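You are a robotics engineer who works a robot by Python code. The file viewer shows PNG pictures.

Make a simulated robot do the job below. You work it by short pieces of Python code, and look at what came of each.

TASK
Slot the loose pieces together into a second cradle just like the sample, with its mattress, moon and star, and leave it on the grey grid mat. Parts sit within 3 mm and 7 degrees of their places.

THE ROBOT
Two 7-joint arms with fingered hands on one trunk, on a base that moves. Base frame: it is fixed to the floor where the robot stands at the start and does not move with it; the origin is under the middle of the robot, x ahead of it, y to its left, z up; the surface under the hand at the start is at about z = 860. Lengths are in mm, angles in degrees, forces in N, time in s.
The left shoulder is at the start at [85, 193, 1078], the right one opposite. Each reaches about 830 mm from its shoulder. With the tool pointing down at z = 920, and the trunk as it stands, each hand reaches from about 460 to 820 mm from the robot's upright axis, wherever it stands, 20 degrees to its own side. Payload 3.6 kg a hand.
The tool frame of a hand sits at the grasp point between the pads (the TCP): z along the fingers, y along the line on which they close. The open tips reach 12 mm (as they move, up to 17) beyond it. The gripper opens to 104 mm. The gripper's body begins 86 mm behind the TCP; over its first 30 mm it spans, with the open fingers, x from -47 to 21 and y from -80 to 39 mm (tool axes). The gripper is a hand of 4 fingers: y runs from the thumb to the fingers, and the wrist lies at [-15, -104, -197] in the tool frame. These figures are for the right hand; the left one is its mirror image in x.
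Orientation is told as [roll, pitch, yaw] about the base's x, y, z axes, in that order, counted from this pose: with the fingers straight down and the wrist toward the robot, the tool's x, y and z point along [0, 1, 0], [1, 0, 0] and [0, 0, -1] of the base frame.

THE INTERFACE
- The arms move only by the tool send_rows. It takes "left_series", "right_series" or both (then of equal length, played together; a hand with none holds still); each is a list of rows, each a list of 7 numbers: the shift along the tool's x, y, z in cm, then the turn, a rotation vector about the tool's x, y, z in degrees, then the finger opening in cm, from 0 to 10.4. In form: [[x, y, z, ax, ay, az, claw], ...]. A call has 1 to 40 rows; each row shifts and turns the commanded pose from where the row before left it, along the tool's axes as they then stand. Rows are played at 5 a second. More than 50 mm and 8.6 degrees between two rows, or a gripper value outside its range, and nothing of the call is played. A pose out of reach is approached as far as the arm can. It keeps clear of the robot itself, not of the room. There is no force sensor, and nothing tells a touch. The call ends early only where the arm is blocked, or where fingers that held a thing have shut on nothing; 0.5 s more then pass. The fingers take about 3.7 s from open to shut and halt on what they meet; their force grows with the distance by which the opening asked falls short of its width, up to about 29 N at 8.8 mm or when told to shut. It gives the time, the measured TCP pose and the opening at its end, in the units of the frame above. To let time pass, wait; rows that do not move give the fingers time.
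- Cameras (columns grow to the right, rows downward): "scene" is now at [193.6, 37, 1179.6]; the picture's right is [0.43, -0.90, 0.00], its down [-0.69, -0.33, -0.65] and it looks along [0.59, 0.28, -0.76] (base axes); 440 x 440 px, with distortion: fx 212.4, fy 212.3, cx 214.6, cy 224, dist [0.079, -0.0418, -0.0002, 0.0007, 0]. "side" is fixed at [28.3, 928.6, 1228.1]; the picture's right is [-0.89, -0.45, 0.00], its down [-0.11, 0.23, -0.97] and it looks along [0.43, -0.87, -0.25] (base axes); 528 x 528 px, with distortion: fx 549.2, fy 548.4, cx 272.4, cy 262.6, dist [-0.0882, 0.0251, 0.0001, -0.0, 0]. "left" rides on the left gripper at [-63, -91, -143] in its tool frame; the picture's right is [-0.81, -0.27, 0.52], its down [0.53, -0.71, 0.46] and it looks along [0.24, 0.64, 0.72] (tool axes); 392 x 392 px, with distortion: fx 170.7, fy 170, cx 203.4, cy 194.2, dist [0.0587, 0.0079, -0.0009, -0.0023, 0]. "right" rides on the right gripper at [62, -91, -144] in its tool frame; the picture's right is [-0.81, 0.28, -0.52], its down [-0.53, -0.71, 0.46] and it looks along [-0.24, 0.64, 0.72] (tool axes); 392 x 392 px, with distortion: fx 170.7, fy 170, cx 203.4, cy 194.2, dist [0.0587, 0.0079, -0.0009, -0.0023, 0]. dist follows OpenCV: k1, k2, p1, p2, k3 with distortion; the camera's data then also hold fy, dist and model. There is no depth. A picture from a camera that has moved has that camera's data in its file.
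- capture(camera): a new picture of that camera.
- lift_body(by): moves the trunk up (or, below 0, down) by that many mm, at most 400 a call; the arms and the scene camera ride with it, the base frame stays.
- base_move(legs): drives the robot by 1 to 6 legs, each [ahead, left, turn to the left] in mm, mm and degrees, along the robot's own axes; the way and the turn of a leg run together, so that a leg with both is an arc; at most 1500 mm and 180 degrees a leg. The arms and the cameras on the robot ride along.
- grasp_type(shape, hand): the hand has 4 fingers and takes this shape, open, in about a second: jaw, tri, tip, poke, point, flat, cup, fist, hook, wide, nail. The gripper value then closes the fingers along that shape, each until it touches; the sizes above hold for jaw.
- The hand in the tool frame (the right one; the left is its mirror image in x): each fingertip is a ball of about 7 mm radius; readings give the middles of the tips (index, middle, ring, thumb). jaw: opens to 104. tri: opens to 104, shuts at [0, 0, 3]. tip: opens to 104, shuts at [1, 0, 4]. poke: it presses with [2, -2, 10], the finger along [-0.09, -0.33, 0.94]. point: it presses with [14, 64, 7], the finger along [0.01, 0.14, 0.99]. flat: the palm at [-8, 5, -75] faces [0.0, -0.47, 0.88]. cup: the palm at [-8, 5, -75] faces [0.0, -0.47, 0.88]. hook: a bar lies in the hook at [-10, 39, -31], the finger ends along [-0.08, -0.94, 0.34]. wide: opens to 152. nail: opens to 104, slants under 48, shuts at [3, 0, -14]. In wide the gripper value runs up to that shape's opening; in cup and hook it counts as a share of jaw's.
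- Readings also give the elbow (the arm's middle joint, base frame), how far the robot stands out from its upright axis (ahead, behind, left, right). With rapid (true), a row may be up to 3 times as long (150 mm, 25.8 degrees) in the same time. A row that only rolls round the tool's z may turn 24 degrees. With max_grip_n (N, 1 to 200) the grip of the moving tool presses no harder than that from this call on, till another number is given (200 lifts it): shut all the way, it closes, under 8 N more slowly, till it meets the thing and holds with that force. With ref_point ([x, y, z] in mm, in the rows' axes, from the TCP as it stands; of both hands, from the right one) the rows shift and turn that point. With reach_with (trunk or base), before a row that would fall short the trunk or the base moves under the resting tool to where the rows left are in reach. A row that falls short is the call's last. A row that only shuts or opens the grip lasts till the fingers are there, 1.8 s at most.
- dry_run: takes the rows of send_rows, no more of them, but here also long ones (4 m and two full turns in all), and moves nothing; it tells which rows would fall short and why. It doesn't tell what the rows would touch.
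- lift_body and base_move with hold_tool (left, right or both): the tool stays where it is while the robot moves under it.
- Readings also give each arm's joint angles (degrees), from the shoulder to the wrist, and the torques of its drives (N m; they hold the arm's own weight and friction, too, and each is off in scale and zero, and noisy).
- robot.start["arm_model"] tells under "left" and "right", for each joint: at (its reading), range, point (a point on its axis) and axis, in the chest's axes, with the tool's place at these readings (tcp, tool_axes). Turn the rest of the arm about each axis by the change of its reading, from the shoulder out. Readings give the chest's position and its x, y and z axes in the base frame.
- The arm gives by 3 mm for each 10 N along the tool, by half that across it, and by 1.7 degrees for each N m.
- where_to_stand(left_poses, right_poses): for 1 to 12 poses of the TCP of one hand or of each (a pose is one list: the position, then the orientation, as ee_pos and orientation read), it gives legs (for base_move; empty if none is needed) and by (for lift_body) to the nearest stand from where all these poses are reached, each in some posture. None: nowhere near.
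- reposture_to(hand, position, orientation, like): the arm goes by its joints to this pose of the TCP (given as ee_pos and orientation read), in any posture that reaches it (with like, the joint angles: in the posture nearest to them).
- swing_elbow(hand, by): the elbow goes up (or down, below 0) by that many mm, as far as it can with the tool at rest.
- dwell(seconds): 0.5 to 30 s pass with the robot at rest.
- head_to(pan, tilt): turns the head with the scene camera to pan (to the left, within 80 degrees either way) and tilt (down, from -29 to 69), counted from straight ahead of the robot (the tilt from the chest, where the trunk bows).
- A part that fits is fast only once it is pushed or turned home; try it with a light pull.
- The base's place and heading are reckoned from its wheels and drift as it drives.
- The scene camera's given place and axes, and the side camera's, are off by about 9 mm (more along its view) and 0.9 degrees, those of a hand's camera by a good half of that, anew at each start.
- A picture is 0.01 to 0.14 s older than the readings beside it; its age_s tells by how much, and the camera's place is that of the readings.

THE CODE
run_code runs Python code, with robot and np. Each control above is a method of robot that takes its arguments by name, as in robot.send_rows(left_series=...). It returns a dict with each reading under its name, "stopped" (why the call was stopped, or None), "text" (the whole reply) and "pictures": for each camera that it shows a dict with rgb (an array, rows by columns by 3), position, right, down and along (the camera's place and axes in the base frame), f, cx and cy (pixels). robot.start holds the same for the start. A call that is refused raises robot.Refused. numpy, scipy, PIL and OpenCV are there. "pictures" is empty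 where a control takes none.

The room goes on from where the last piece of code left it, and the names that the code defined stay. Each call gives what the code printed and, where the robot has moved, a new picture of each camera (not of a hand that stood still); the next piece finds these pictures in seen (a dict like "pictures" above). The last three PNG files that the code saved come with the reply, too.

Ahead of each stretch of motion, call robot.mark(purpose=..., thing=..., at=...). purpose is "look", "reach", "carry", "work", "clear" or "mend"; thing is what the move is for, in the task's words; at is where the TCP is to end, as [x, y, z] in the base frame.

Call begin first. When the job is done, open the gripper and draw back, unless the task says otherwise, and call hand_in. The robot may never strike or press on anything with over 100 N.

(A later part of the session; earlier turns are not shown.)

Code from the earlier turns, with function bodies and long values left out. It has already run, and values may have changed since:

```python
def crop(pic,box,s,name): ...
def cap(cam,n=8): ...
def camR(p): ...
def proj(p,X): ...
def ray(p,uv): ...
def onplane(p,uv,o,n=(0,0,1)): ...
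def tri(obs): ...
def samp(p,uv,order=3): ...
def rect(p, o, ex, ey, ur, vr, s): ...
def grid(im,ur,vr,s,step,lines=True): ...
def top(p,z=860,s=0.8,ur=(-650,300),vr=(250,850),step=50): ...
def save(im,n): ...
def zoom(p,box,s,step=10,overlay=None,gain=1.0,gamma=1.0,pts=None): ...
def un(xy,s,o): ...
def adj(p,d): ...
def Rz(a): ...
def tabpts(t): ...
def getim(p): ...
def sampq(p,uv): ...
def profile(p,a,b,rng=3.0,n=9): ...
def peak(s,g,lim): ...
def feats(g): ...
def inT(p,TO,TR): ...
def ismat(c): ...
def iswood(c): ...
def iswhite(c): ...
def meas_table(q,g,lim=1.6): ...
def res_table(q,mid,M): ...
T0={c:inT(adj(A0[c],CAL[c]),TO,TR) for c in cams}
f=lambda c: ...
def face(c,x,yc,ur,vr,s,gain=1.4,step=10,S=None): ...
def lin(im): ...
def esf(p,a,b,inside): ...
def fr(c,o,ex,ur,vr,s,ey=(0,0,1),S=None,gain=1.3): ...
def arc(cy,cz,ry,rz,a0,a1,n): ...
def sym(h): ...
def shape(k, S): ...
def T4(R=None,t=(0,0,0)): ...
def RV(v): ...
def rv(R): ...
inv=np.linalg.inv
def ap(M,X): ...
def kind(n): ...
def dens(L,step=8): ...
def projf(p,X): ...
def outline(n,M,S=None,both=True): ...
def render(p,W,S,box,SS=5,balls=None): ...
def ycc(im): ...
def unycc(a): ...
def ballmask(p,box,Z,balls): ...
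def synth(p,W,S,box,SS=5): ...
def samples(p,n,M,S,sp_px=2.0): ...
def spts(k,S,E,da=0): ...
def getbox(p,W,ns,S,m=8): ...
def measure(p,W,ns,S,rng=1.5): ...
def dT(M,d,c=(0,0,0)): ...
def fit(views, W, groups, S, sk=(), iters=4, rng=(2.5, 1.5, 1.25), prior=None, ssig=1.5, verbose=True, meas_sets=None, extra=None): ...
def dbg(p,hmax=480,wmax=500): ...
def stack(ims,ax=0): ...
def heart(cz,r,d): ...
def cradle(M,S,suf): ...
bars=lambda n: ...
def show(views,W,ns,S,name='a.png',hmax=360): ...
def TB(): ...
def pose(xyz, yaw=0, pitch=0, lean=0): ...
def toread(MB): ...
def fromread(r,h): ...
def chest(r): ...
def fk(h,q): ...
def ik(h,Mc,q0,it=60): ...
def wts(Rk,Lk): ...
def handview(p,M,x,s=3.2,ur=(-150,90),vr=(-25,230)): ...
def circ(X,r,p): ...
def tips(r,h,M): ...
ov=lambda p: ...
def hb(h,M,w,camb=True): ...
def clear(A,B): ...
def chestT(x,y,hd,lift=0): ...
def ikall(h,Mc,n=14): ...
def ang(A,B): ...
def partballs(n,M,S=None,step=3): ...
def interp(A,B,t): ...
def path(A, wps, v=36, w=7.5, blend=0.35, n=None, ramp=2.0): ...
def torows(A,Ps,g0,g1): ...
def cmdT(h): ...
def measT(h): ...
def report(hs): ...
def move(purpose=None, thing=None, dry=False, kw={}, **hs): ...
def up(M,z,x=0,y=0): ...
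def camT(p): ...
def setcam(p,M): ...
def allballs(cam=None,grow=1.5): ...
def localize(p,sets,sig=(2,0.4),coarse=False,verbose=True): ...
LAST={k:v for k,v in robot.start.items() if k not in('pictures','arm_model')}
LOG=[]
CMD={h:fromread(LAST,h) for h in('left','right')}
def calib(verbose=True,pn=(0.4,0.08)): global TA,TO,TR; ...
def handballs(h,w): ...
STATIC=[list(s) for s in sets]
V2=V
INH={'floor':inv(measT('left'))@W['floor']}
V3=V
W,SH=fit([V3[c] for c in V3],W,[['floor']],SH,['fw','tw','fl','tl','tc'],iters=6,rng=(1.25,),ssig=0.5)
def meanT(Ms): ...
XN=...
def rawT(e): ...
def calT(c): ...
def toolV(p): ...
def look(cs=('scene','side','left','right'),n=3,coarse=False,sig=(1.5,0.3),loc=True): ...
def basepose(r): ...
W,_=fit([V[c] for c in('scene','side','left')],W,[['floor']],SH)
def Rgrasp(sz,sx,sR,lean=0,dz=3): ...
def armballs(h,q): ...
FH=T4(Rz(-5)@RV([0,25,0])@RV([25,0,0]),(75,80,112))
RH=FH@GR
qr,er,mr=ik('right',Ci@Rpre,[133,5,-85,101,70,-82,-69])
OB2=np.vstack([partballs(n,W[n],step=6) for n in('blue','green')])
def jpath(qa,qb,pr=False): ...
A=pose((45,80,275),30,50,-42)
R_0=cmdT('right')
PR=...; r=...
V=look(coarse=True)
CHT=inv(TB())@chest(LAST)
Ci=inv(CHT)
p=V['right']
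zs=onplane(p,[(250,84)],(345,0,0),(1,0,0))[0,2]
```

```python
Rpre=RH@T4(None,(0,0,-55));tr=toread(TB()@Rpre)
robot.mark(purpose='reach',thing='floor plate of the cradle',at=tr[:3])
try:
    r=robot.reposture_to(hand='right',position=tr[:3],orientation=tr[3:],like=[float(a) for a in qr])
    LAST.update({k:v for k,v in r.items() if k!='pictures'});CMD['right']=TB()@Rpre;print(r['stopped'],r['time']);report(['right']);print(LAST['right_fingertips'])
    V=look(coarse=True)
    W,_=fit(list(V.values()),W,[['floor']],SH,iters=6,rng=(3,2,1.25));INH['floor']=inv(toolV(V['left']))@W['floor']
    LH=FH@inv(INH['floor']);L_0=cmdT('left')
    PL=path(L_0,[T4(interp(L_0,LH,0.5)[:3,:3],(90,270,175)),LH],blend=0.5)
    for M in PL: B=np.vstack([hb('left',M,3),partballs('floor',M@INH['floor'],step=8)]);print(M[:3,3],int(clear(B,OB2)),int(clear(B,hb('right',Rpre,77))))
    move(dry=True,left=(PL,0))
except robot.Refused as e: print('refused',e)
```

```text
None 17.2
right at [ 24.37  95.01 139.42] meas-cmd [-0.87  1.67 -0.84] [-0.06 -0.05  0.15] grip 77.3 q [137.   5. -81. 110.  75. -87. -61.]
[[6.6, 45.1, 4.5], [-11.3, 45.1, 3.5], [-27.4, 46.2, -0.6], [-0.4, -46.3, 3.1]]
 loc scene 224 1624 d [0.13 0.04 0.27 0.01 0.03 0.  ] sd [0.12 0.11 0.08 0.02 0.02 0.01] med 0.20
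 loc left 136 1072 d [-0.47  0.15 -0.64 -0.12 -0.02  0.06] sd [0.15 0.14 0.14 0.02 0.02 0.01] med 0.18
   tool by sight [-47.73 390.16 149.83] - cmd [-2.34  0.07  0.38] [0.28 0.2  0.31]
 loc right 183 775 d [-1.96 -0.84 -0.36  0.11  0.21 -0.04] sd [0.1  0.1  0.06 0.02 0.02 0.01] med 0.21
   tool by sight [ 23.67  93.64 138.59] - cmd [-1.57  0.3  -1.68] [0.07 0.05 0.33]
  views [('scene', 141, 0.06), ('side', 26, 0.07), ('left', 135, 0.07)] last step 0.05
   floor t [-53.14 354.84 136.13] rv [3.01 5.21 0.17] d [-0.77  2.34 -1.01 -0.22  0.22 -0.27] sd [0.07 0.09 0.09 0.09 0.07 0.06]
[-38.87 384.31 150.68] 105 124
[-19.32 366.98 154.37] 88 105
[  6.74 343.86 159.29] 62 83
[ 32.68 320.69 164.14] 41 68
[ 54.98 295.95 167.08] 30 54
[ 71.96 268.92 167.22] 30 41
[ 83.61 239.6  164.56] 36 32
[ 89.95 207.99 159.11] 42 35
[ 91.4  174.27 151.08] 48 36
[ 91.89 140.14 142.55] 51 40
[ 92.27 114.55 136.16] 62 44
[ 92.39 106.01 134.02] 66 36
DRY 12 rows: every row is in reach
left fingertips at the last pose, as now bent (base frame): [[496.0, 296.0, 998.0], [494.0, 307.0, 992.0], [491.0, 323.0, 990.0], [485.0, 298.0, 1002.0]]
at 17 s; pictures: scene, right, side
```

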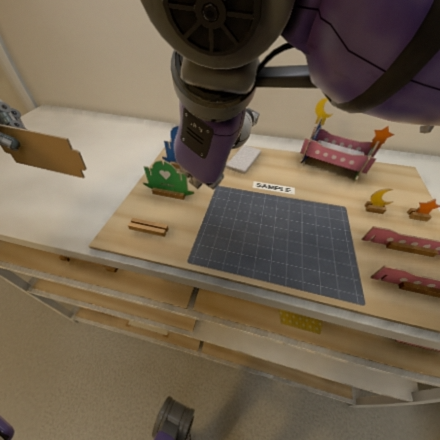

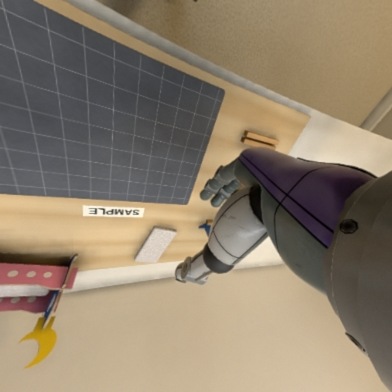

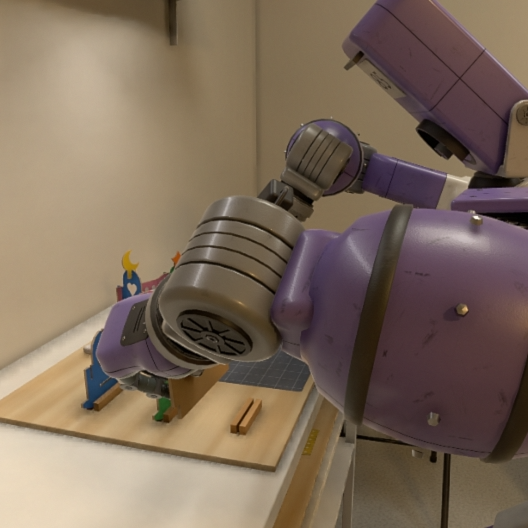

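```python
move('carry','floor plate of the cradle',left=(PL,0))
W['floor']=measT('left')@INH['floor']
V=look(coarse=True);calib(pn=(0.5,0.08))
W,_=fit(list(V.values()),W,[['floor']],SH,iters=6,rng=(3,2,1.25));INH['floor']=inv(toolV(V['left']))@W['floor']
def tipov(p,V): return [circ(X,7,p) for h in('left','right') for X in tips(LAST,h,toolV(V[h]) if h in V else measT(h))]
save(np.hstack([zoom(V['left'],(140,140,320,320),4,10,overlay=outline('floor',W['floor'])+tipov(V['left'],V)),zoom(V['right'],(120,140,300,320),4,10,overlay=outline('floor',W['floor'])+tipov(V['right'],V))]),'a.png')
```

```text
rows 12 t 20.1 stopped None
left at [ 91.19 106.42 134.52] meas-cmd [-1.21  0.4   0.5 ] [0.11 0.16 0.36] grip 0.0 q [116.  51. -56. 103.  87. -92.  66.]
 loc scene 223 1575 d [ 0.04 -0.07  0.21 -0.    0.04  0.  ] sd [0.12 0.12 0.08 0.02 0.02 0.01] med 0.21
 loc left 124 1470 d [-0.3   1.09  1.3   0.19  0.06 -0.12] sd [0.08 0.09 0.05 0.01 0.02 0.01] med 0.20
   tool by sight [ 91.22 106.54 133.03] - cmd [-1.17  0.52 -0.99] [-0.05  0.03  0.45]
 loc right 176 699 d [-1.54 -0.76 -0.28  0.15  0.08 -0.06] sd [0.11 0.11 0.07 0.02 0.02 0.01] med 0.20
   tool by sight [ 23.94  94.06 138.79] - cmd [-1.3   0.72 -1.47] [ 0.12 -0.01  0.33]
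TB {0: array([422.89, 179.21, 868.31,  10.76]), 1: array([423.49, 177.43, 868.72,  10.7 ])} sd [0.37 0.34 0.37 0.05]
scene [ 3.3   5.73 -4.2  -0.49  0.92  0.16] [0.51 0.46 0.53 0.06 0.07 0.07]
left [-5.38  0.2   6.66 -0.21  0.36  0.07] [0.38 0.4  0.46 0.04 0.05 0.05]
right [ 3.55  0.03 -2.52 -0.07  0.42  0.31] [0.36 0.34 0.45 0.05 0.05 0.05]
rms [('s', 0.3), ('l', 0.8), ('r', 0.8), ('l', 0.7), ('l', 0.3), ('l', 0.7), ('s', 0.4), ('l', 1.1), ('r', 0.6), ('r', 0.7), ('r', 0.8), ('l', 1.4)]
  views [('scene', 85, 0.05), ('left', 137, 0.06), ('right', 135, 0.08)] last step 0.11
   floor t [ 75.3   78.81 111.96] rv [ 22.98  19.66 -10.01] d [ 1.4  -1.52 -0.54 -3.1  -3.81 -0.32] sd [0.07 0.06 0.09 0.12 0.1  0.09]
at 20 s; pictures: scene, left, side, a.png
```

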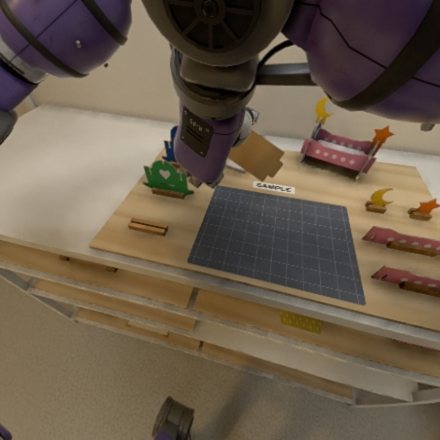

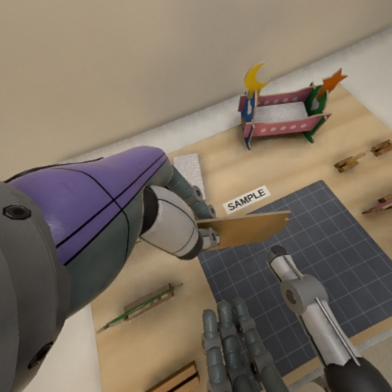

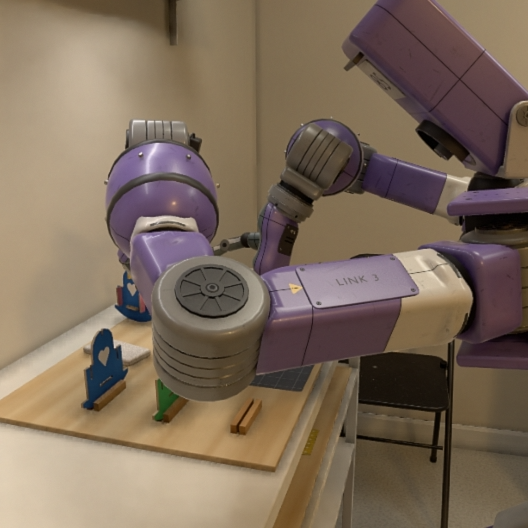

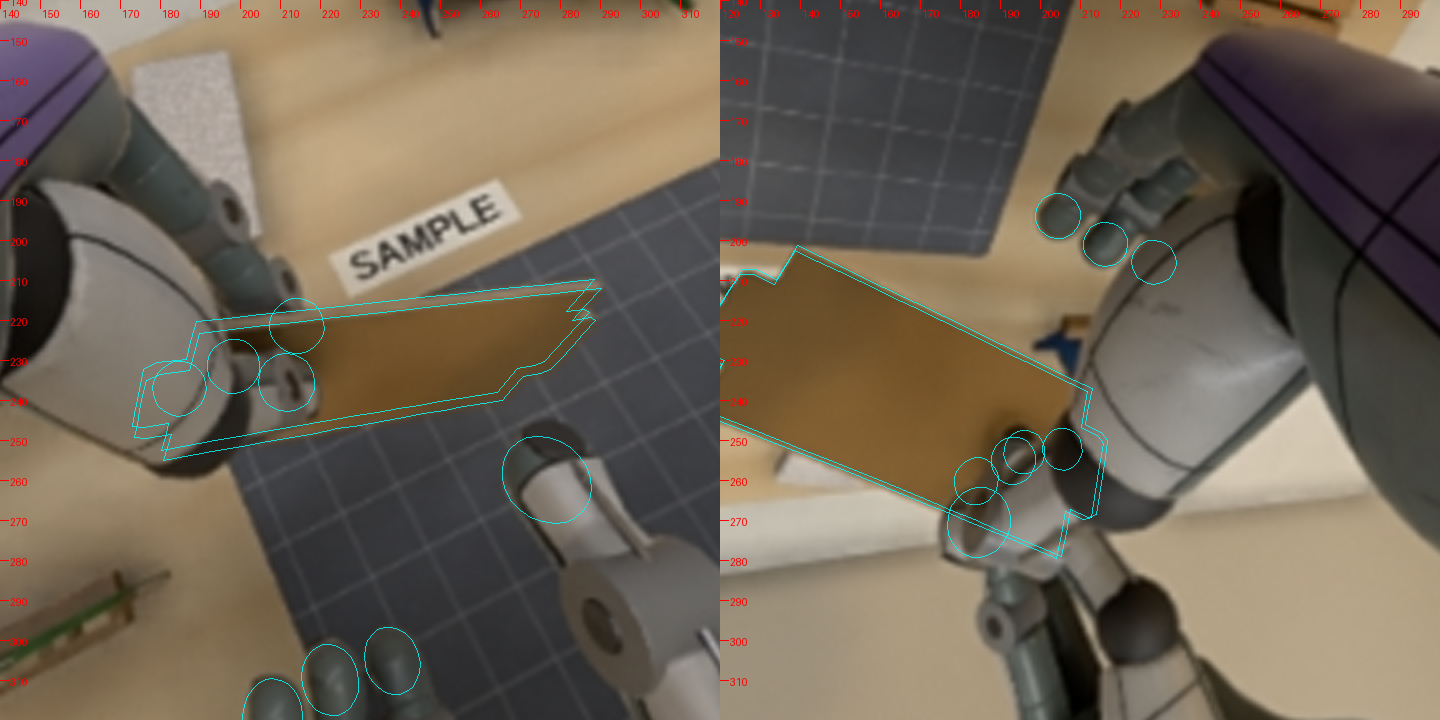

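```python
V5=V
for r_,c_ in LOG: print(r_['time'],r_['left_fingertips'],r_['left_grip_width'])
print(INH['floor'][:3,3],INH['floor'][:3,0])
save(stack([np.hstack([zoom(v['left'],(165,185,235,265),7,10,gain=1.5) for v in(V2,V3,V5)]),np.hstack([zoom(v['left'],(230,195,300,255),7,10,gain=1.5) for v in(V2,V3,V5)])]),'a.png')
save(zoom(V['left'],(190,230,360,392),7,10,gain=1.5,overlay=tipov(V['left'],V)),'b.png')
```

```text
2.8 [[-6.6, 21.7, 4.3], [11.1, 21.7, 3.6], [26.8, 22.5, -0.6], [0.1, -23.4, 2.7]] 28.8
5.8 [[-7.1, 3.0, 3.5], [8.9, 3.9, 3.8], [26.9, 4.2, -0.6], [-0.4, -7.7, 0.2]] 0.0
8.0 [[-3.6, 4.5, 4.2], [11.2, 3.7, 3.7], [26.7, 3.1, -1.3], [0.8, -8.6, 1.5]] 0.4
13.1 [[-5.7, 3.0, 4.2], [10.4, 3.7, 4.2], [26.7, 2.6, 0.0], [0.2, -10.6, 2.9]] 0.1
20.1 [[-8.6, 3.0, 4.0], [12.3, 3.0, 5.1], [26.7, 2.6, 0.0], [-0.9, -9.6, 3.5]] 0.0
[-16.81  -4.3   33.8 ] [0.01 1.   0.01]
at 20 s; pictures: a.png, b.png
```

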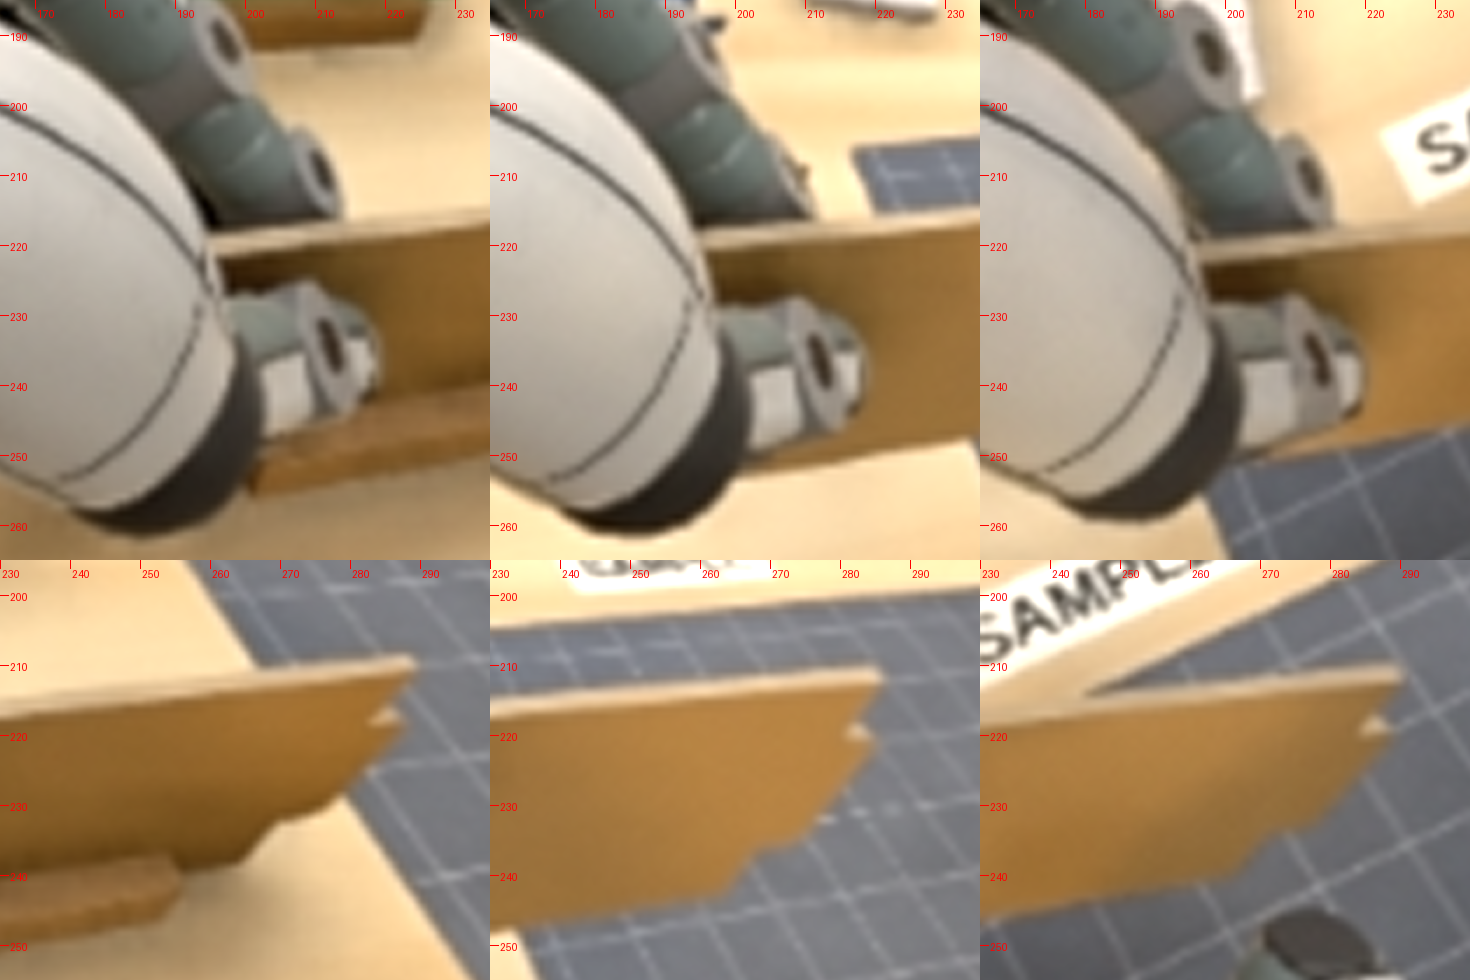

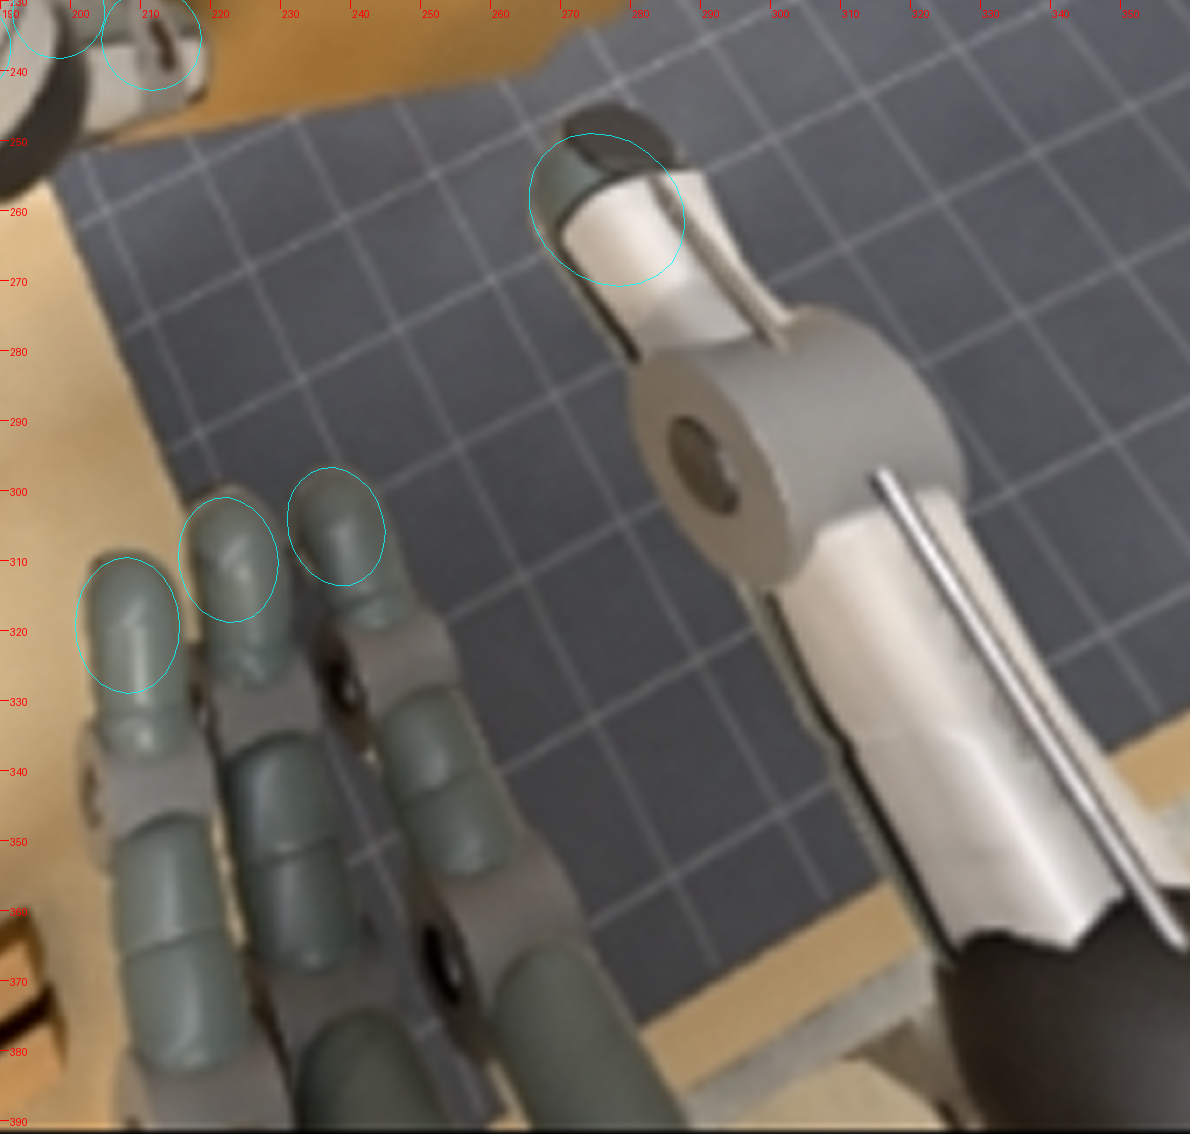

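```python
def tocmd(h,M,V): return M@inv(toolV(V[h]))@cmdT(h)
def tocmdw(h,M,V):
    A=toolV(V[h]);B=cmdT(h);return T4(B[:3,:3]@A[:3,:3].T@M[:3,:3],M[:3,3]+B[:3,3]-A[:3,3])
GR=Rgrasp(1,-1,-7,-3,1.8)@T4(None,(0,1,0));RH=W['floor']@GR
print(clear(hb('left',toolV(V['left']),0),hb('right',RH,77)))
PR=path(cmdT('right'),[tocmd('right',RH,V)],v=16)
move('reach','floor plate of the cradle',right=(PR,69))
V=look()
W,_=fit(list(V.values()),W,[['floor']],SH,iters=4)
print(ap(inv(W['floor']),tips(LAST,'right',toolV(V['right']))))
save(np.hstack([zoom(V['left'],(160,160,320,320),4.5,10,overlay=outline('floor',W['floor'])+tipov(V['left'],V),gain=1.4),zoom(V['right'],(120,140,280,300),4.5,10,overlay=outline('floor',W['floor'])+tipov(V['right'],V),gain=1.4)]),'a.png')
```

```text
22.4930000896207
rows 6 t 21.7 stopped None
right at [ 75.62  85.12 115.48] meas-cmd [-0.24  0.98  0.1 ] [0.17 0.27 0.03] grip 71.5 q [135.   4. -86. 103.  68. -84. -67.]
 loc scene 223 1507 d [-0.07 -0.25  0.09 -0.02  0.04  0.02] sd [0.12 0.12 0.08 0.02 0.01 0.01] med 0.22
 loc left 96 1497 d [ 0.07  1.07  0.86  0.2   0.03 -0.05] sd [0.08 0.09 0.05 0.01 0.02 0.01] med 0.19
   tool by sight [ 91.26 106.07 133.1 ] - cmd [-1.03  0.36 -0.67] [-0.02 -0.    0.39]
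 loc right 149 767 d [ 1.18 -1.16  0.63 -0.15 -0.08  0.02] sd [0.08 0.09 0.05 0.02 0.02 0.01] med 0.32
   tool by sight [ 75.09  86.08 114.87] - cmd [-0.78  1.94 -0.51] [ 0.17  0.13 -0.07]
  views [('scene', 73, 0.08), ('left', 77, 0.1), ('right', 130, 0.1)] last step 0.20
   floor t [ 75.33  77.8  112.49] rv [ 20.99  16.48 -11.74] d [ 0.03 -1.01  0.53 -2.55 -2.6  -1.89] sd [0.08 0.05 0.12 0.15 0.11 0.09]
[[ -0.51   3.3  -43.33]
 [ -0.38  20.19 -42.46]
 [ -3.76  35.72 -42.3 ]
 [  3.73   7.29  40.32]]
at 22 s; pictures: scene, right, side, a.png
```

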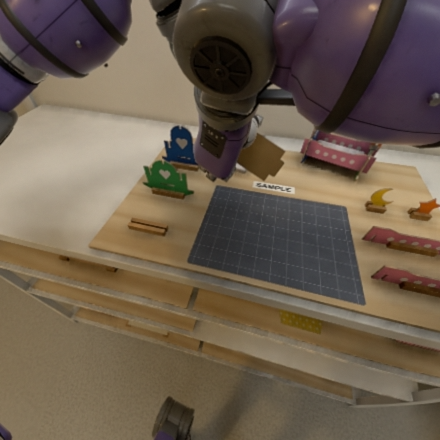

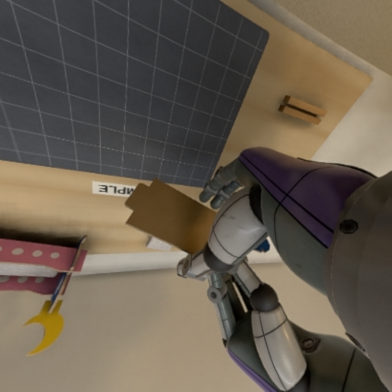

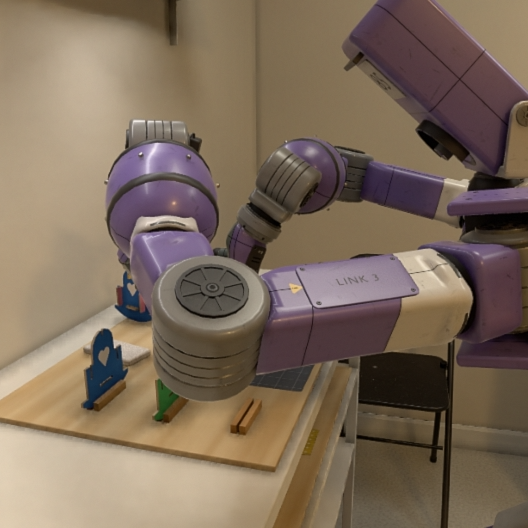

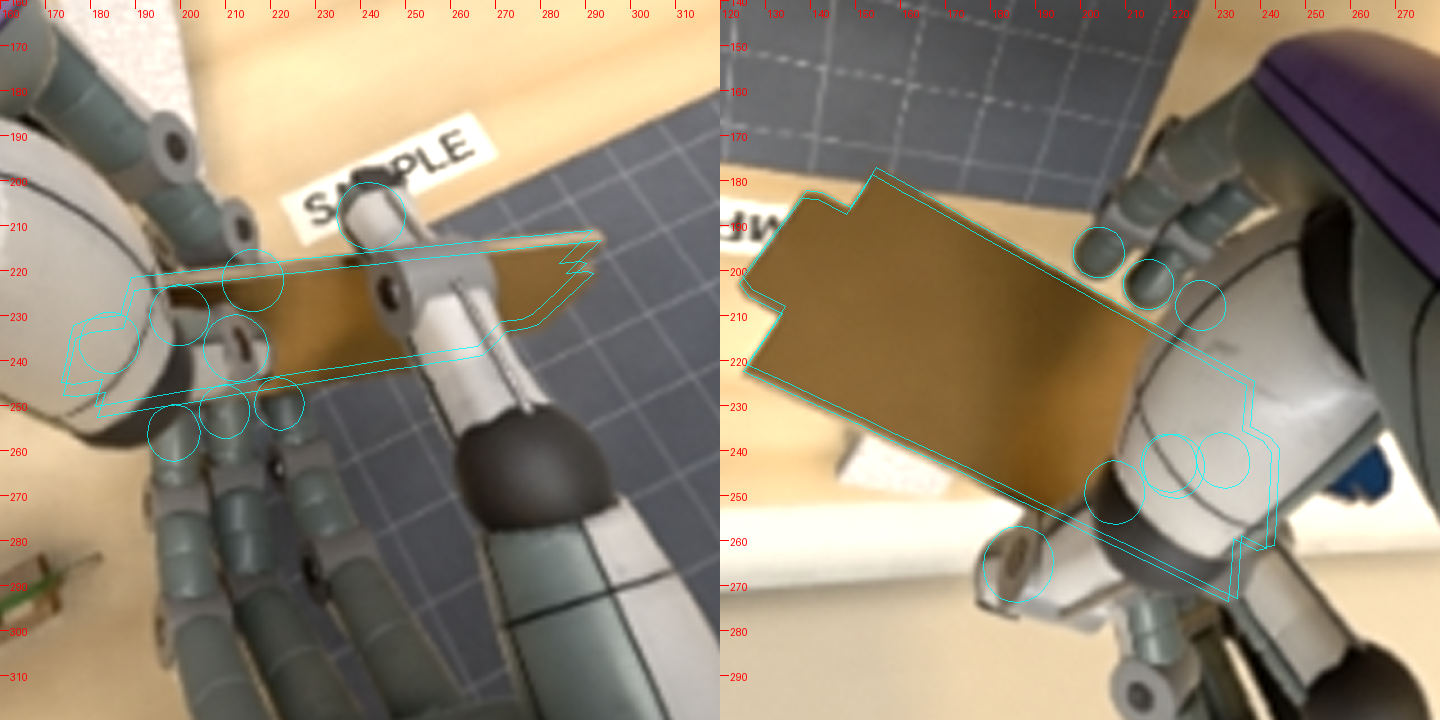

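```python
print(LAST['left_fingertips'])
Wt=dict(W);Wt['floor']=toolV(V['left'])@INH['floor']
Wt['floor']=interp(Wt['floor'],W['floor'],0.5)
for c in('left','right'): localize(V[c],STATIC)
Wt,_=fit([V[c] for c in('scene','left','right')],Wt,[['floor']],SH,iters=8,rng=(4,4,3,2,1.25))
print(ap(inv(Wt['floor']),tips(LAST,'right',toolV(V['right']))))
save(stack([dbg(V[c],330) for c in('scene','left','right')]),'a.png')
p=cap('left',1);print(np.abs(p['rgbf']-V['left']['rgbf'])[200:250,230:300].mean())
```

```text
[[-10.2, 1.0, 4.1], [10.0, 3.6, 5.0], [27.0, 3.8, -0.2], [-1.1, -11.7, 3.4]]
 loc left 96 1494 d [-0.12  0.07  0.05  0.01  0.02 -0.  ] sd [0.08 0.09 0.05 0.01 0.02 0.01] med 0.20
 loc right 151 783 d [-0.05  0.52  0.22  0.13  0.    0.02] sd [0.08 0.08 0.04 0.02 0.02 0.01] med 0.23
  views [('scene', 73, 0.04), ('left', 78, 0.07), ('right', 131, 0.07)] last step 0.05
   floor t [ 75.19  77.69 112.93] rv [ 20.73  16.41 -11.87] d [-0.3  -0.57  0.76 -1.55 -1.31 -1.03] sd [0.07 0.05 0.11 0.13 0.1  0.09]
[[ -0.17   3.5  -43.83]
 [ -0.07  20.39 -42.91]
 [ -3.47  35.91 -42.7 ]
 [  4.42   7.25  39.81]]
3.1815557
at 22 s; pictures: a.png
```

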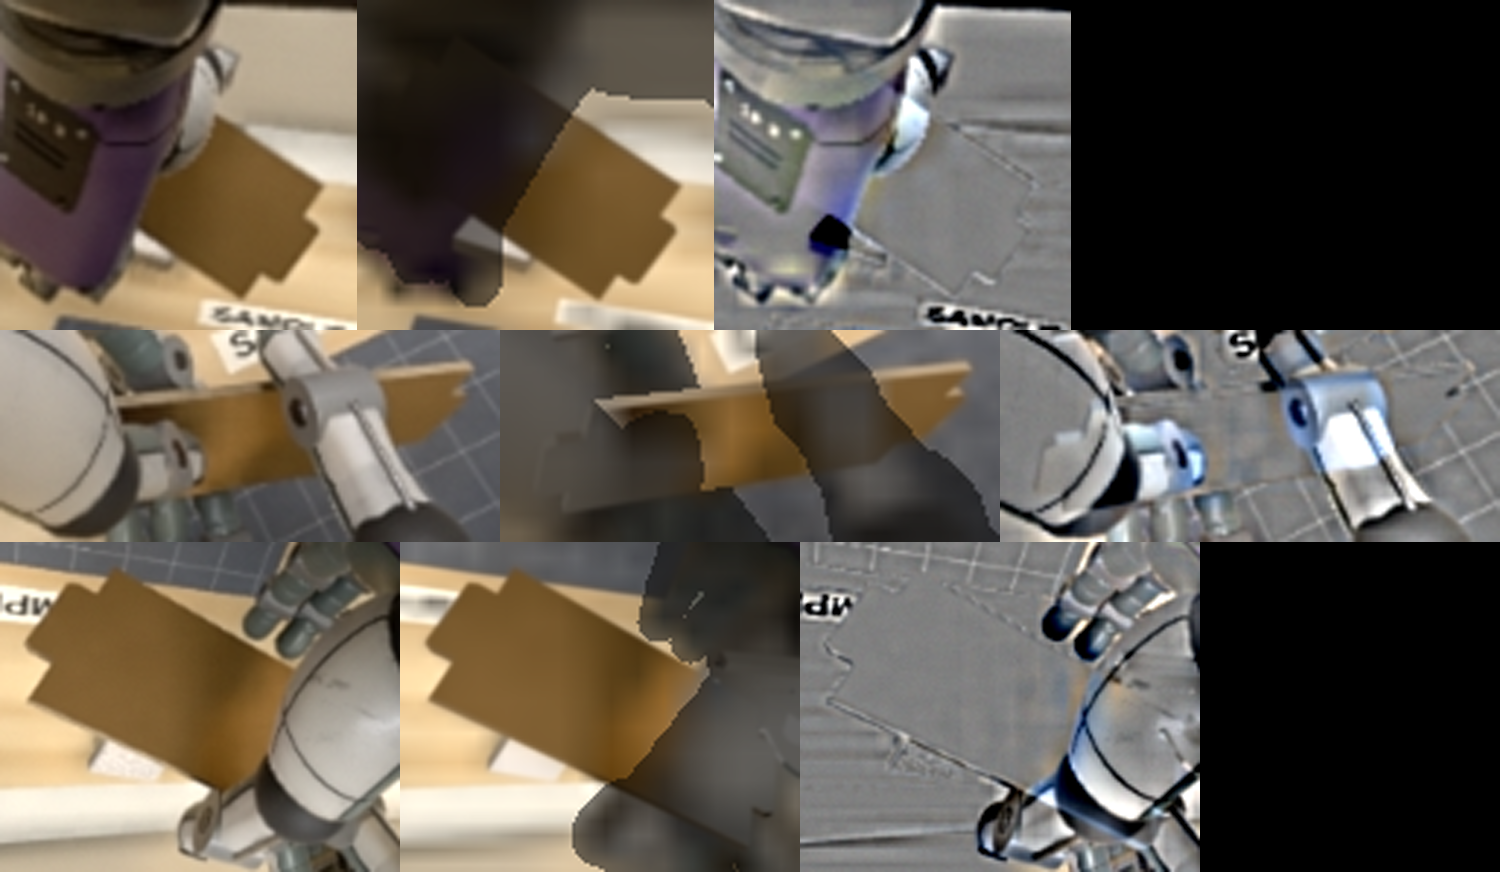

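```python
W=Wt;Fprev=W['floor']
V=look(('scene','left','right'),n=2,coarse=True)
W,_=fit(list(V.values()),W,[['floor']],SH,iters=6,rng=(3,2,1.25))
print(ap(inv(W['floor']),tips(LAST,'right',toolV(V['right']))))
p=cap('left',1);print(np.abs(p['rgbf']-V['left']['rgbf'])[200:250,230:300].mean())
save(np.hstack([zoom(v['left'],(165,185,235,265),7,10,gain=1.5) for v in(V3,V5,V)]),'a.png')
```

```text
loc scene 221 1507 d [-0.11 -0.22  0.12 -0.01  0.05  0.02] sd [0.12 0.12 0.07 0.02 0.01 0.01] med 0.21
 loc left 96 1494 d [-0.08  1.14  0.93  0.21  0.05 -0.06] sd [0.09 0.1  0.06 0.01 0.02 0.01] med 0.19
   tool by sight [ 91.28 106.14 133.02] - cmd [-1.02  0.43 -0.76] [-0.04 -0.    0.39]
 loc right 151 788 d [ 0.99 -0.28  1.    0.07 -0.06  0.07] sd [0.08 0.08 0.04 0.02 0.02 0.01] med 0.20
   tool by sight [ 75.54  86.16 114.57] - cmd [-0.32  2.02 -0.81] [ 0.14  0.36 -0.05]
  views [('scene', 74, 0.04), ('left', 78, 0.07), ('right', 130, 0.07)] last step 0.04
   floor t [ 75.11  77.66 113.2 ] rv [ 20.73  16.45 -11.85] d [-0.09 -0.04  0.27  0.01  0.04  0.02] sd [0.07 0.05 0.11 0.13 0.1  0.09]
[[  0.19   3.48 -44.14]
 [  0.3   20.36 -43.22]
 [ -3.1   35.89 -43.  ]
 [  4.84   7.23  39.5 ]]
3.6494763
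at 22 s; pictures: a.png
```

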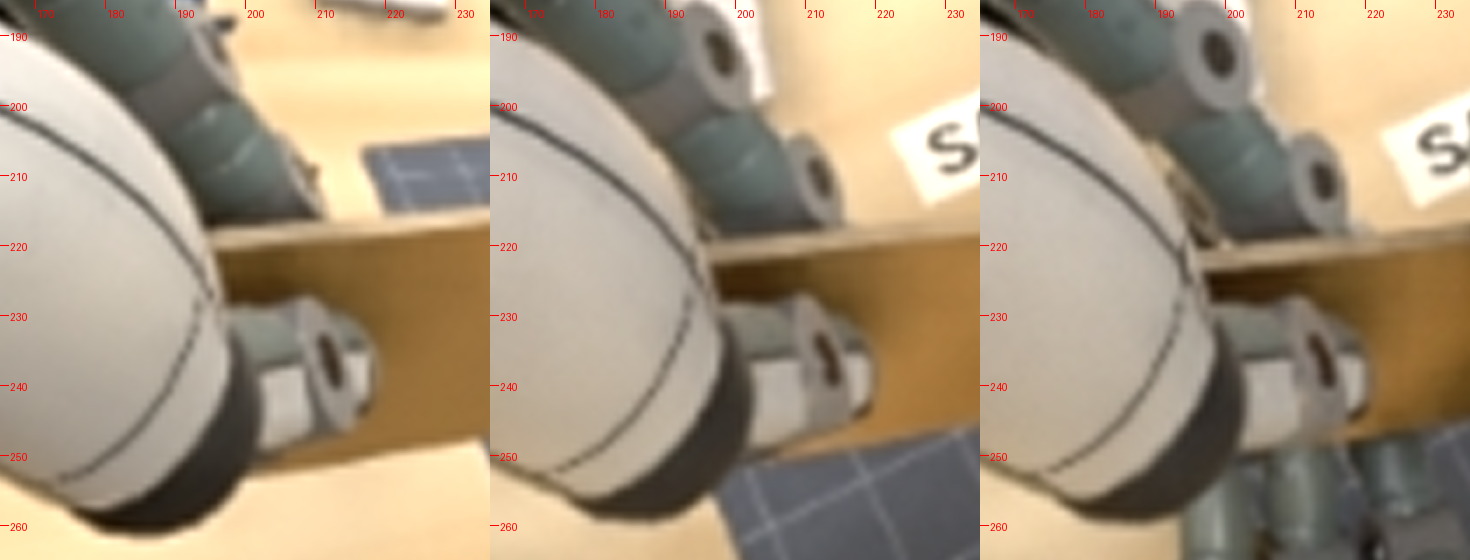

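```python
Fp=W['floor'].copy();Fp[:3,:3]=RV([-0.6,-0.6,-0.4])@Fp[:3,:3]
GR=Rgrasp(1,-1,-7,-3,2.2)@T4(None,(0,0.5,0));RH=Fp@GR
PR=path(cmdT('right'),[tocmd('right',RH,V)],n=2)
move('reach','floor plate of the cradle',kw=dict(max_grip_n=12),right=(PR+[PR[-1]],[69,66,50]))
print(LAST['right_fingertips'],LAST['left_fingertips'])
V=look(('scene','left','right'),n=2,coarse=True)
W,_=fit(list(V.values()),W,[['floor']],SH,iters=6,rng=(3,2,1.25))
print(ap(inv(W['floor']),tips(LAST,'right',toolV(V['right']))))
save(np.hstack([zoom(V['left'],(160,160,320,320),4.5,10,overlay=outline('floor',W['floor'])+tipov(V['left'],V),gain=1.4),zoom(V['right'],(120,140,280,300),4.5,10,overlay=outline('floor',W['floor'])+tipov(V['right'],V),gain=1.4)]),'a.png')
```

```text
rows 3 t 23.7 stopped None
right at [ 75.99  83.83 116.78] meas-cmd [1.11 1.2  0.24] [ 0.1   0.09 -0.08] grip 52.2 q [136.   2. -89. 104.  65. -86. -64.]
[[6.7, 33.9, 4.4], [-10.8, 32.5, 3.4], [-27.8, 34.1, 1.2], [-0.4, -33.9, 2.6]] [[-9.7, 2.6, 3.4], [10.4, 2.5, 4.0], [26.1, 1.9, -0.2], [-1.1, -11.7, 3.4]]
 loc scene 220 1267 d [-0.05 -0.21  0.14 -0.02  0.05  0.02] sd [0.12 0.14 0.08 0.02 0.02 0.01] med 0.22
 loc left 99 1479 d [-0.2   1.    0.82  0.17  0.07 -0.01] sd [0.08 0.09 0.05 0.01 0.02 0.01] med 0.19
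   tool by sight [ 91.15 106.15 133.05] - cmd [-1.14  0.44 -0.72] [-0.03  0.04  0.34]
 loc right 150 797 d [ 1.05 -1.7   0.2   0.09 -0.06 -0.  ] sd [0.07 0.08 0.04 0.02 0.02 0.01] med 0.18
   tool by sight [ 74.4   84.48 115.42] - cmd [-0.48  1.85 -1.12] [ 0.02  0.17 -0.1 ]
  views [('scene', 56, 0.11), ('left', 84, 0.08), ('right', 119, 0.06)] last step 0.34
   floor t [ 73.59  78.15 114.21] rv [ 22.39  19.1  -12.6 ] d [-1.51  0.5   1.01  1.84  2.57 -0.54] sd [0.12 0.05 0.11 0.14 0.2  0.13]
[[  5.7   -1.67 -34.61]
 [  5.32  15.9  -33.82]
 [  3.92  32.91 -36.09]
 [ -0.18   7.76  32.67]]
at 24 s; pictures: scene, right, side, a.png
```

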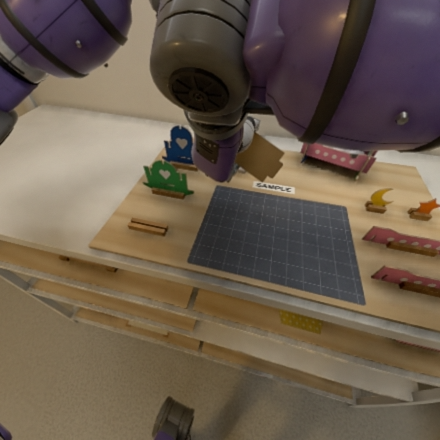

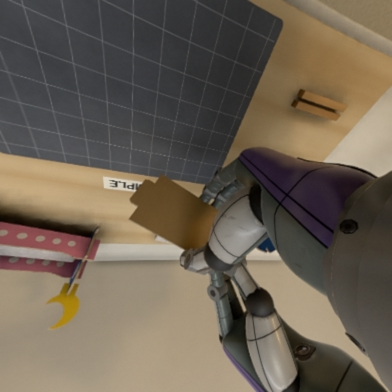

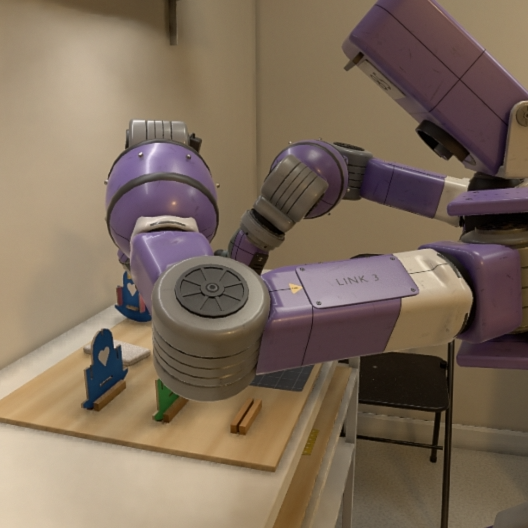

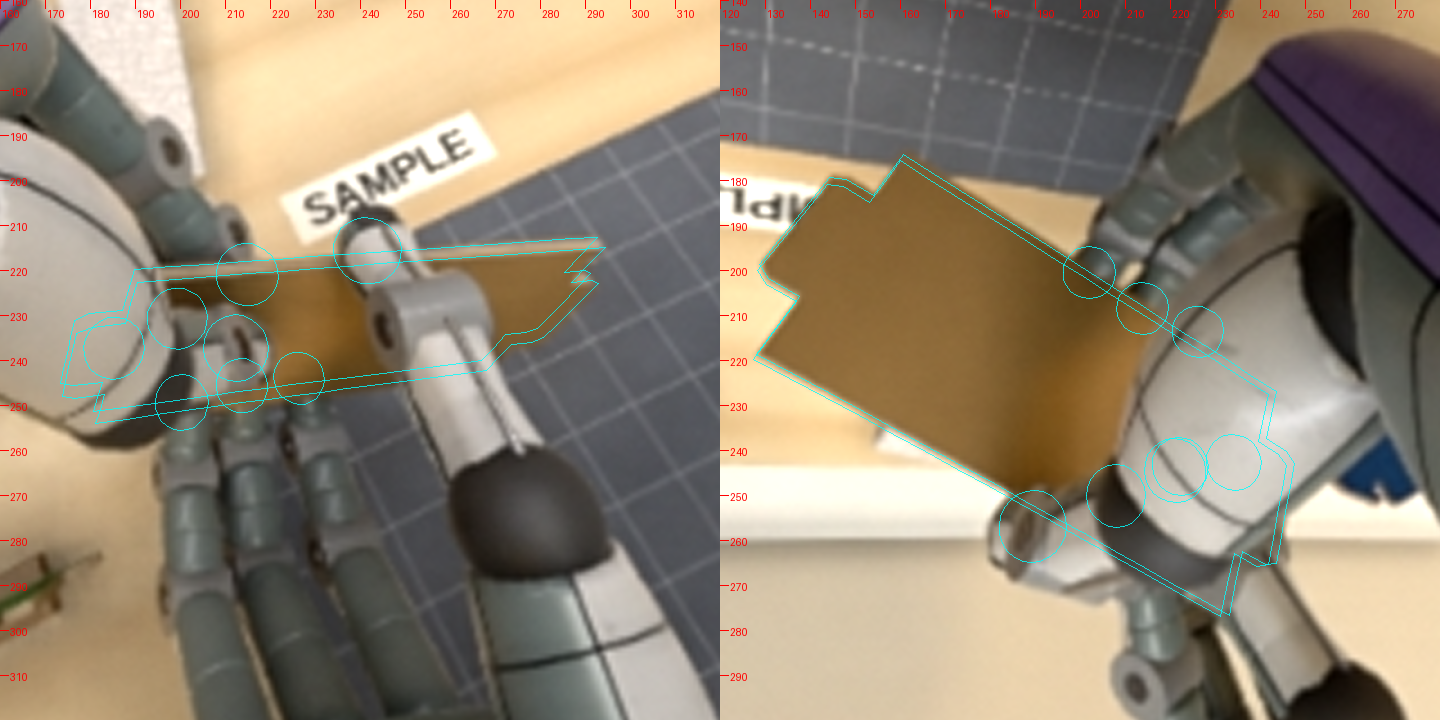

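```python
INH['floor']=inv(toolV(V['right']))@W['floor'];print(INH['floor'])
FI=T4(np.c_[[0,0,-1],[1,0,0],[0,-1,0]],(46.4-67.4-2,224.8,26.3))
print(np.linalg.det(FI[:3,:3]));RI=FI@inv(INH['floor']);print(toread(RI))
qRi=ik('right',Ci@RI,LAST['right_joint angles']);print(qRi)
Rb=hb('right',RI,55);res_=[]
def seen_by(h,M,X,B):
    p=dict(V[h]);setcam(p,M@XN[h]@calT(h));q=proj(p,X);d=X-p['C'];L=np.linalg.norm(d,axis=1);d/=L[:,None];v=B[:,:3]-p['C'];k=np.linalg.norm(v,axis=1)>B[:,3]+1;v=v[k];t=d@v.T
    ok=~(((v**2).sum(1)[None]-t**2<B[k,3]**2)&(t>0)&(t<L[:,None])).any(1)&(q>15).all(1)&(q<377).all(1)
    return ok,np.hypot(d[:,0],d[:,1])/L*170,p['C']
Xs=np.array([[42,238,26],[42,212,26],[33,254,26],[-80,250,26.]])
for x in(110,140,170):
 for y in(330,360):
  for z in(70,100):
   for yw in(0,-20,-40):
    for pt in(0,20):
     for ln in(20,35,50):
        M=pose((x,y,z),yw,pt,ln);B=hb('left',M,30);ok,s,C=seen_by('left',M,Xs,np.vstack([B[:-1],Rb]))
        if not ok.all() or C[0]>60: continue
        c1=clear(B,Rb);c2=clear(B,OB2)
        if min(c1,c2)<35: continue
        q,e,m=ik('left',Ci@M,LAST['left_joint angles'],25)
        if e<1 and m>12: res_.append((s[0],(x,y,z),yw,pt,ln,np.round(q),np.round(ap(CHT,fk('left',q)[1][3])),np.round(C),int(c1),int(c2)))
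res_.sort(key=lambda a:-a[0])
for a in res_[:40:2]: print('%.2f'%a[0],*a[1:])
print(ap(inv(TB()),LAST['left_elbow']),LAST['left_joint angles'])
```

```text
[[-0.04 -1.    0.03  6.34]
 [ 0.06 -0.03 -1.   -1.04]
 [ 1.   -0.04  0.07  0.93]
 [ 0.    0.    0.    1.  ]]
1.0
[-16.671916381006607, 226.09904504364079, 26.90470616702557, 2.324697348128681, 3.6955703045482386, 91.92137947886577]
(array([117.04,  -9.1 , -78.08,  77.4 ,  92.56, -69.93, -17.83]), np.float64(2.546952109233686e-13), np.float64(13.903673737234662))
0.46 (110, 360, 100) -40 20 50 [ 80.  64. -20.  54. 132. -97. -31.] [-162.  477.  129.] [ 59. 497. 197.] 112 80
[-80.8  410.5  197.28] [116.1, 51.1, -56.0, 103.1, 87.4, -92.2, 65.4]
at 24 s; pictures: none, as the robot has not moved
```

```python
res_=[]
for x in(40,70,100,130):
 for y in(320,350):
  for z in(60,90):
   for yw in(15,0,-20,-40):
    for pt in(-15,0,20):
     for ln in(20,35,50,65):
        M=pose((x,y,z),yw,pt,ln);B=hb('left',M,30);ok,s,C=seen_by('left',M,Xs,np.vstack([B[:-1]+[0,0,0,1.5],Rb]))
        if not ok[[0,2,3]].all(): continue
        c1=clear(B,Rb);c2=clear(B,OB2)
        if min(c1,c2)<28 or (B[:,2]-B[:,3]).min()<20: continue
        q,e,m=ik('left',Ci@M,LAST['left_joint angles'],25)
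        if e<1 and m>12: res_.append((s[0],(x,y,z),yw,pt,ln,np.round(q),np.round(ap(CHT,fk('left',q)[1][3])),np.round(C),int(c1),int(c2),ok))
res_.sort(key=lambda a:-a[0])
for a in res_[:30]: print('%.2f'%a[0],*a[1:])
M=pose((100,340,70),0,0,45);B=hb('left',M,30);print(seen_by('left',M,Xs,B[:-1]),seen_by('left',M,Xs,Rb))
```

```text
0.59 (70, 320, 60) -40 20 65 [ 62.  59.  -9.  62. 140. -96. -26.] [-185.  471.   79.] [ 46. 477. 135.] 52 41 [ True  True  True  True]
0.58 (100, 320, 60) -40 20 65 [  74.   54.  -13.   50.  133. -102.  -27.] [-148.  447.   85.] [ 76. 477. 135.] 71 33 [ True  True  True  True]
0.57 (70, 320, 60) -40 20 50 [ 59.  76. -23.  75. 151. -78. -39.] [-221.  512.  143.] [ 19. 457. 157.] 53 40 [ True  True  True  True]
0.54 (70, 350, 60) -40 20 65 [  67.   60.  -13.   53.  140. -102.  -29.] [-177.  471.   91.] [ 46. 507. 135.] 73 65 [ True  True  True  True]
0.54 (70, 320, 60) -40 0 65 [ 72.  65. -23.  63. 135. -97. -12.] [-176.  480.  112.] [ 72. 456. 171.] 52 40 [ True  True  True  True]
0.53 (70, 350, 60) -40 20 50 [ 62.  76. -25.  69. 151. -84. -41.] [-217.  511.  145.] [ 19. 487. 157.] 72 64 [ True  True  True  True]
0.53 (100, 320, 60) -40 0 65 [  84.   59.  -28.   51.  129. -101.  -13.] [-141.  455.  115.] [102. 456. 171.] 71 35 [ True  True  True  True]
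0.53 (100, 320, 90) -40 20 65 [  76.   56.  -12.   53.  134. -101.  -23.] [-149.  452.   93.] [ 76. 477. 165.] 74 39 [ True  True  True  True]
0.52 (100, 350, 60) -20 0 65 [ 58.  75. -21.  70. 146. -75. -11.] [-220.  511.  140.] [ 55. 478. 171.] 86 65 [ True  True  True  True]
0.51 (40, 320, 60) 0 -15 65 [118. 104. -95. 106. 148. -43.  12.] [-324.  542.  211.] [-14. 425. 190.] 29 39 [ True  True  True  True]
0.51 (40, 350, 60) -40 0 65 [ 66.  73. -25.  66. 144. -96. -17.] [-205.  503.  134.] [ 42. 486. 171.] 53 55 [ True  True  True  True]
0.51 (70, 320, 60) -20 -15 65 [ 68.  84. -39.  82. 147. -70.   3.] [-233.  523.  181.] [ 55. 437. 190.] 45 48 [ True  True  True  True]
0.51 (70, 350, 60) -40 0 65 [  77.   65.  -26.   55.  135. -102.  -15.] [-169.  479.  120.] [ 72. 486. 171.] 72 64 [ True  True  True  True]
0.51 (70, 320, 60) -40 -15 65 [  84.   66.  -37.   62.  131. -100.   -1.] [-161.  478.  135.] [ 96. 436. 190.] 53 40 [ True  True  True  True]
0.50 (70, 320, 90) -40 20 50 [ 62.  78. -23.  77. 151. -78. -35.] [-221.  515.  154.] [ 19. 457. 187.] 56 52 [ True  True  True  True]
0.50 (70, 320, 60) -20 0 50 [ 87.  92. -61.  92. 149. -56. -14.] [-259.  532.  213.] [ 14. 418. 195.] 45 47 [ True  True  True  True]
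0.50 (40, 320, 60) -20 0 50 [102.  98. -77.  99. 150. -54. -15.] [-287.  538.  220.] [-16. 418. 195.] 37 31 [ True False  True  True]
0.50 (70, 320, 60) -40 0 50 [ 75.  73. -31.  74. 133. -87. -16.] [-195.  501.  147.] [ 51. 431. 195.] 53 39 [ True  True  True  True]
0.50 (70, 350, 90) -40 20 65 [  68.   62.  -11.   56.  141. -102.  -25.] [-177.  476.   99.] [ 46. 507. 165.] 79 74 [ True  True  True  True]
0.50 (100, 320, 60) -40 0 50 [ 84.  66. -34.  64. 127. -92. -16.] [-162.  479.  137.] [ 81. 431. 195.] 71 37 [ True  True  True  True]
0.49 (40, 350, 60) 0 -15 65 [120. 104. -97. 101. 150. -49.   9.] [-327.  542.  209.] [-14. 455. 190.] 59 66 [ True  True  True  True]
0.49 (40, 350, 60) -40 -15 65 [  78.   73.  -36.   65.  136. -100.   -4.] [-190.  499.  147.] [ 66. 466. 190.] 53 55 [ True  True  True  True]
0.49 (70, 350, 60) -20 0 50 [ 89.  92. -63.  87. 151. -61. -18.] [-260.  533.  213.] [ 14. 448. 195.] 72 71 [ True  True  True  True]
0.49 (70, 350, 60) -20 -15 65 [ 69.  84. -39.  75. 148. -75.   0.] [-231.  523.  180.] [ 55. 467. 190.] 72 70 [ True  True  True  True]
0.49 (100, 350, 60) -20 -15 65 [ 71.  73. -27.  67. 133. -83.   6.] [-199.  502.  141.] [ 85. 467. 190.] 86 65 [ True  True  True  True]
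0.49 (40, 350, 60) -20 0 50 [104.  98. -79.  93. 151. -59. -18.] [-289.  538.  219.] [-16. 448. 195.] 60 61 [ True  True  True  True]
0.48 (70, 350, 60) -40 0 50 [ 78.  73. -33.  68. 133. -91. -20.] [-192.  501.  151.] [ 51. 461. 195.] 71 63 [ True  True  True  True]
0.48 (40, 350, 60) -40 0 50 [ 74.  83. -40.  77. 143. -84. -24.] [-225.  520.  180.] [ 21. 461. 195.] 52 55 [ True  True  True  True]
0.48 (100, 350, 60) -40 0 50 [ 87.  66. -36.  57. 127. -97. -21.] [-158.  478.  143.] [ 81. 461. 195.] 94 62 [ True  True  True  True]
0.48 (100, 350, 90) -40 20 50 [ 73.  66. -17.  60. 136. -93. -31.] [-178.  485.  122.] [ 49. 487. 187.] 96 70 [ True  True  True  True]
(array([ True,  True,  True, False]), array([0.46, 0.46, 0.45, 0.46]), array([ 13.77, 400.73, 210.74])) (array([ True,  True,  True, False]), array([0.46, 0.46, 0.45, 0.46]), array([ 13.77, 400.73, 210.74]))
at 24 s; pictures: none, as the robot has not moved
```

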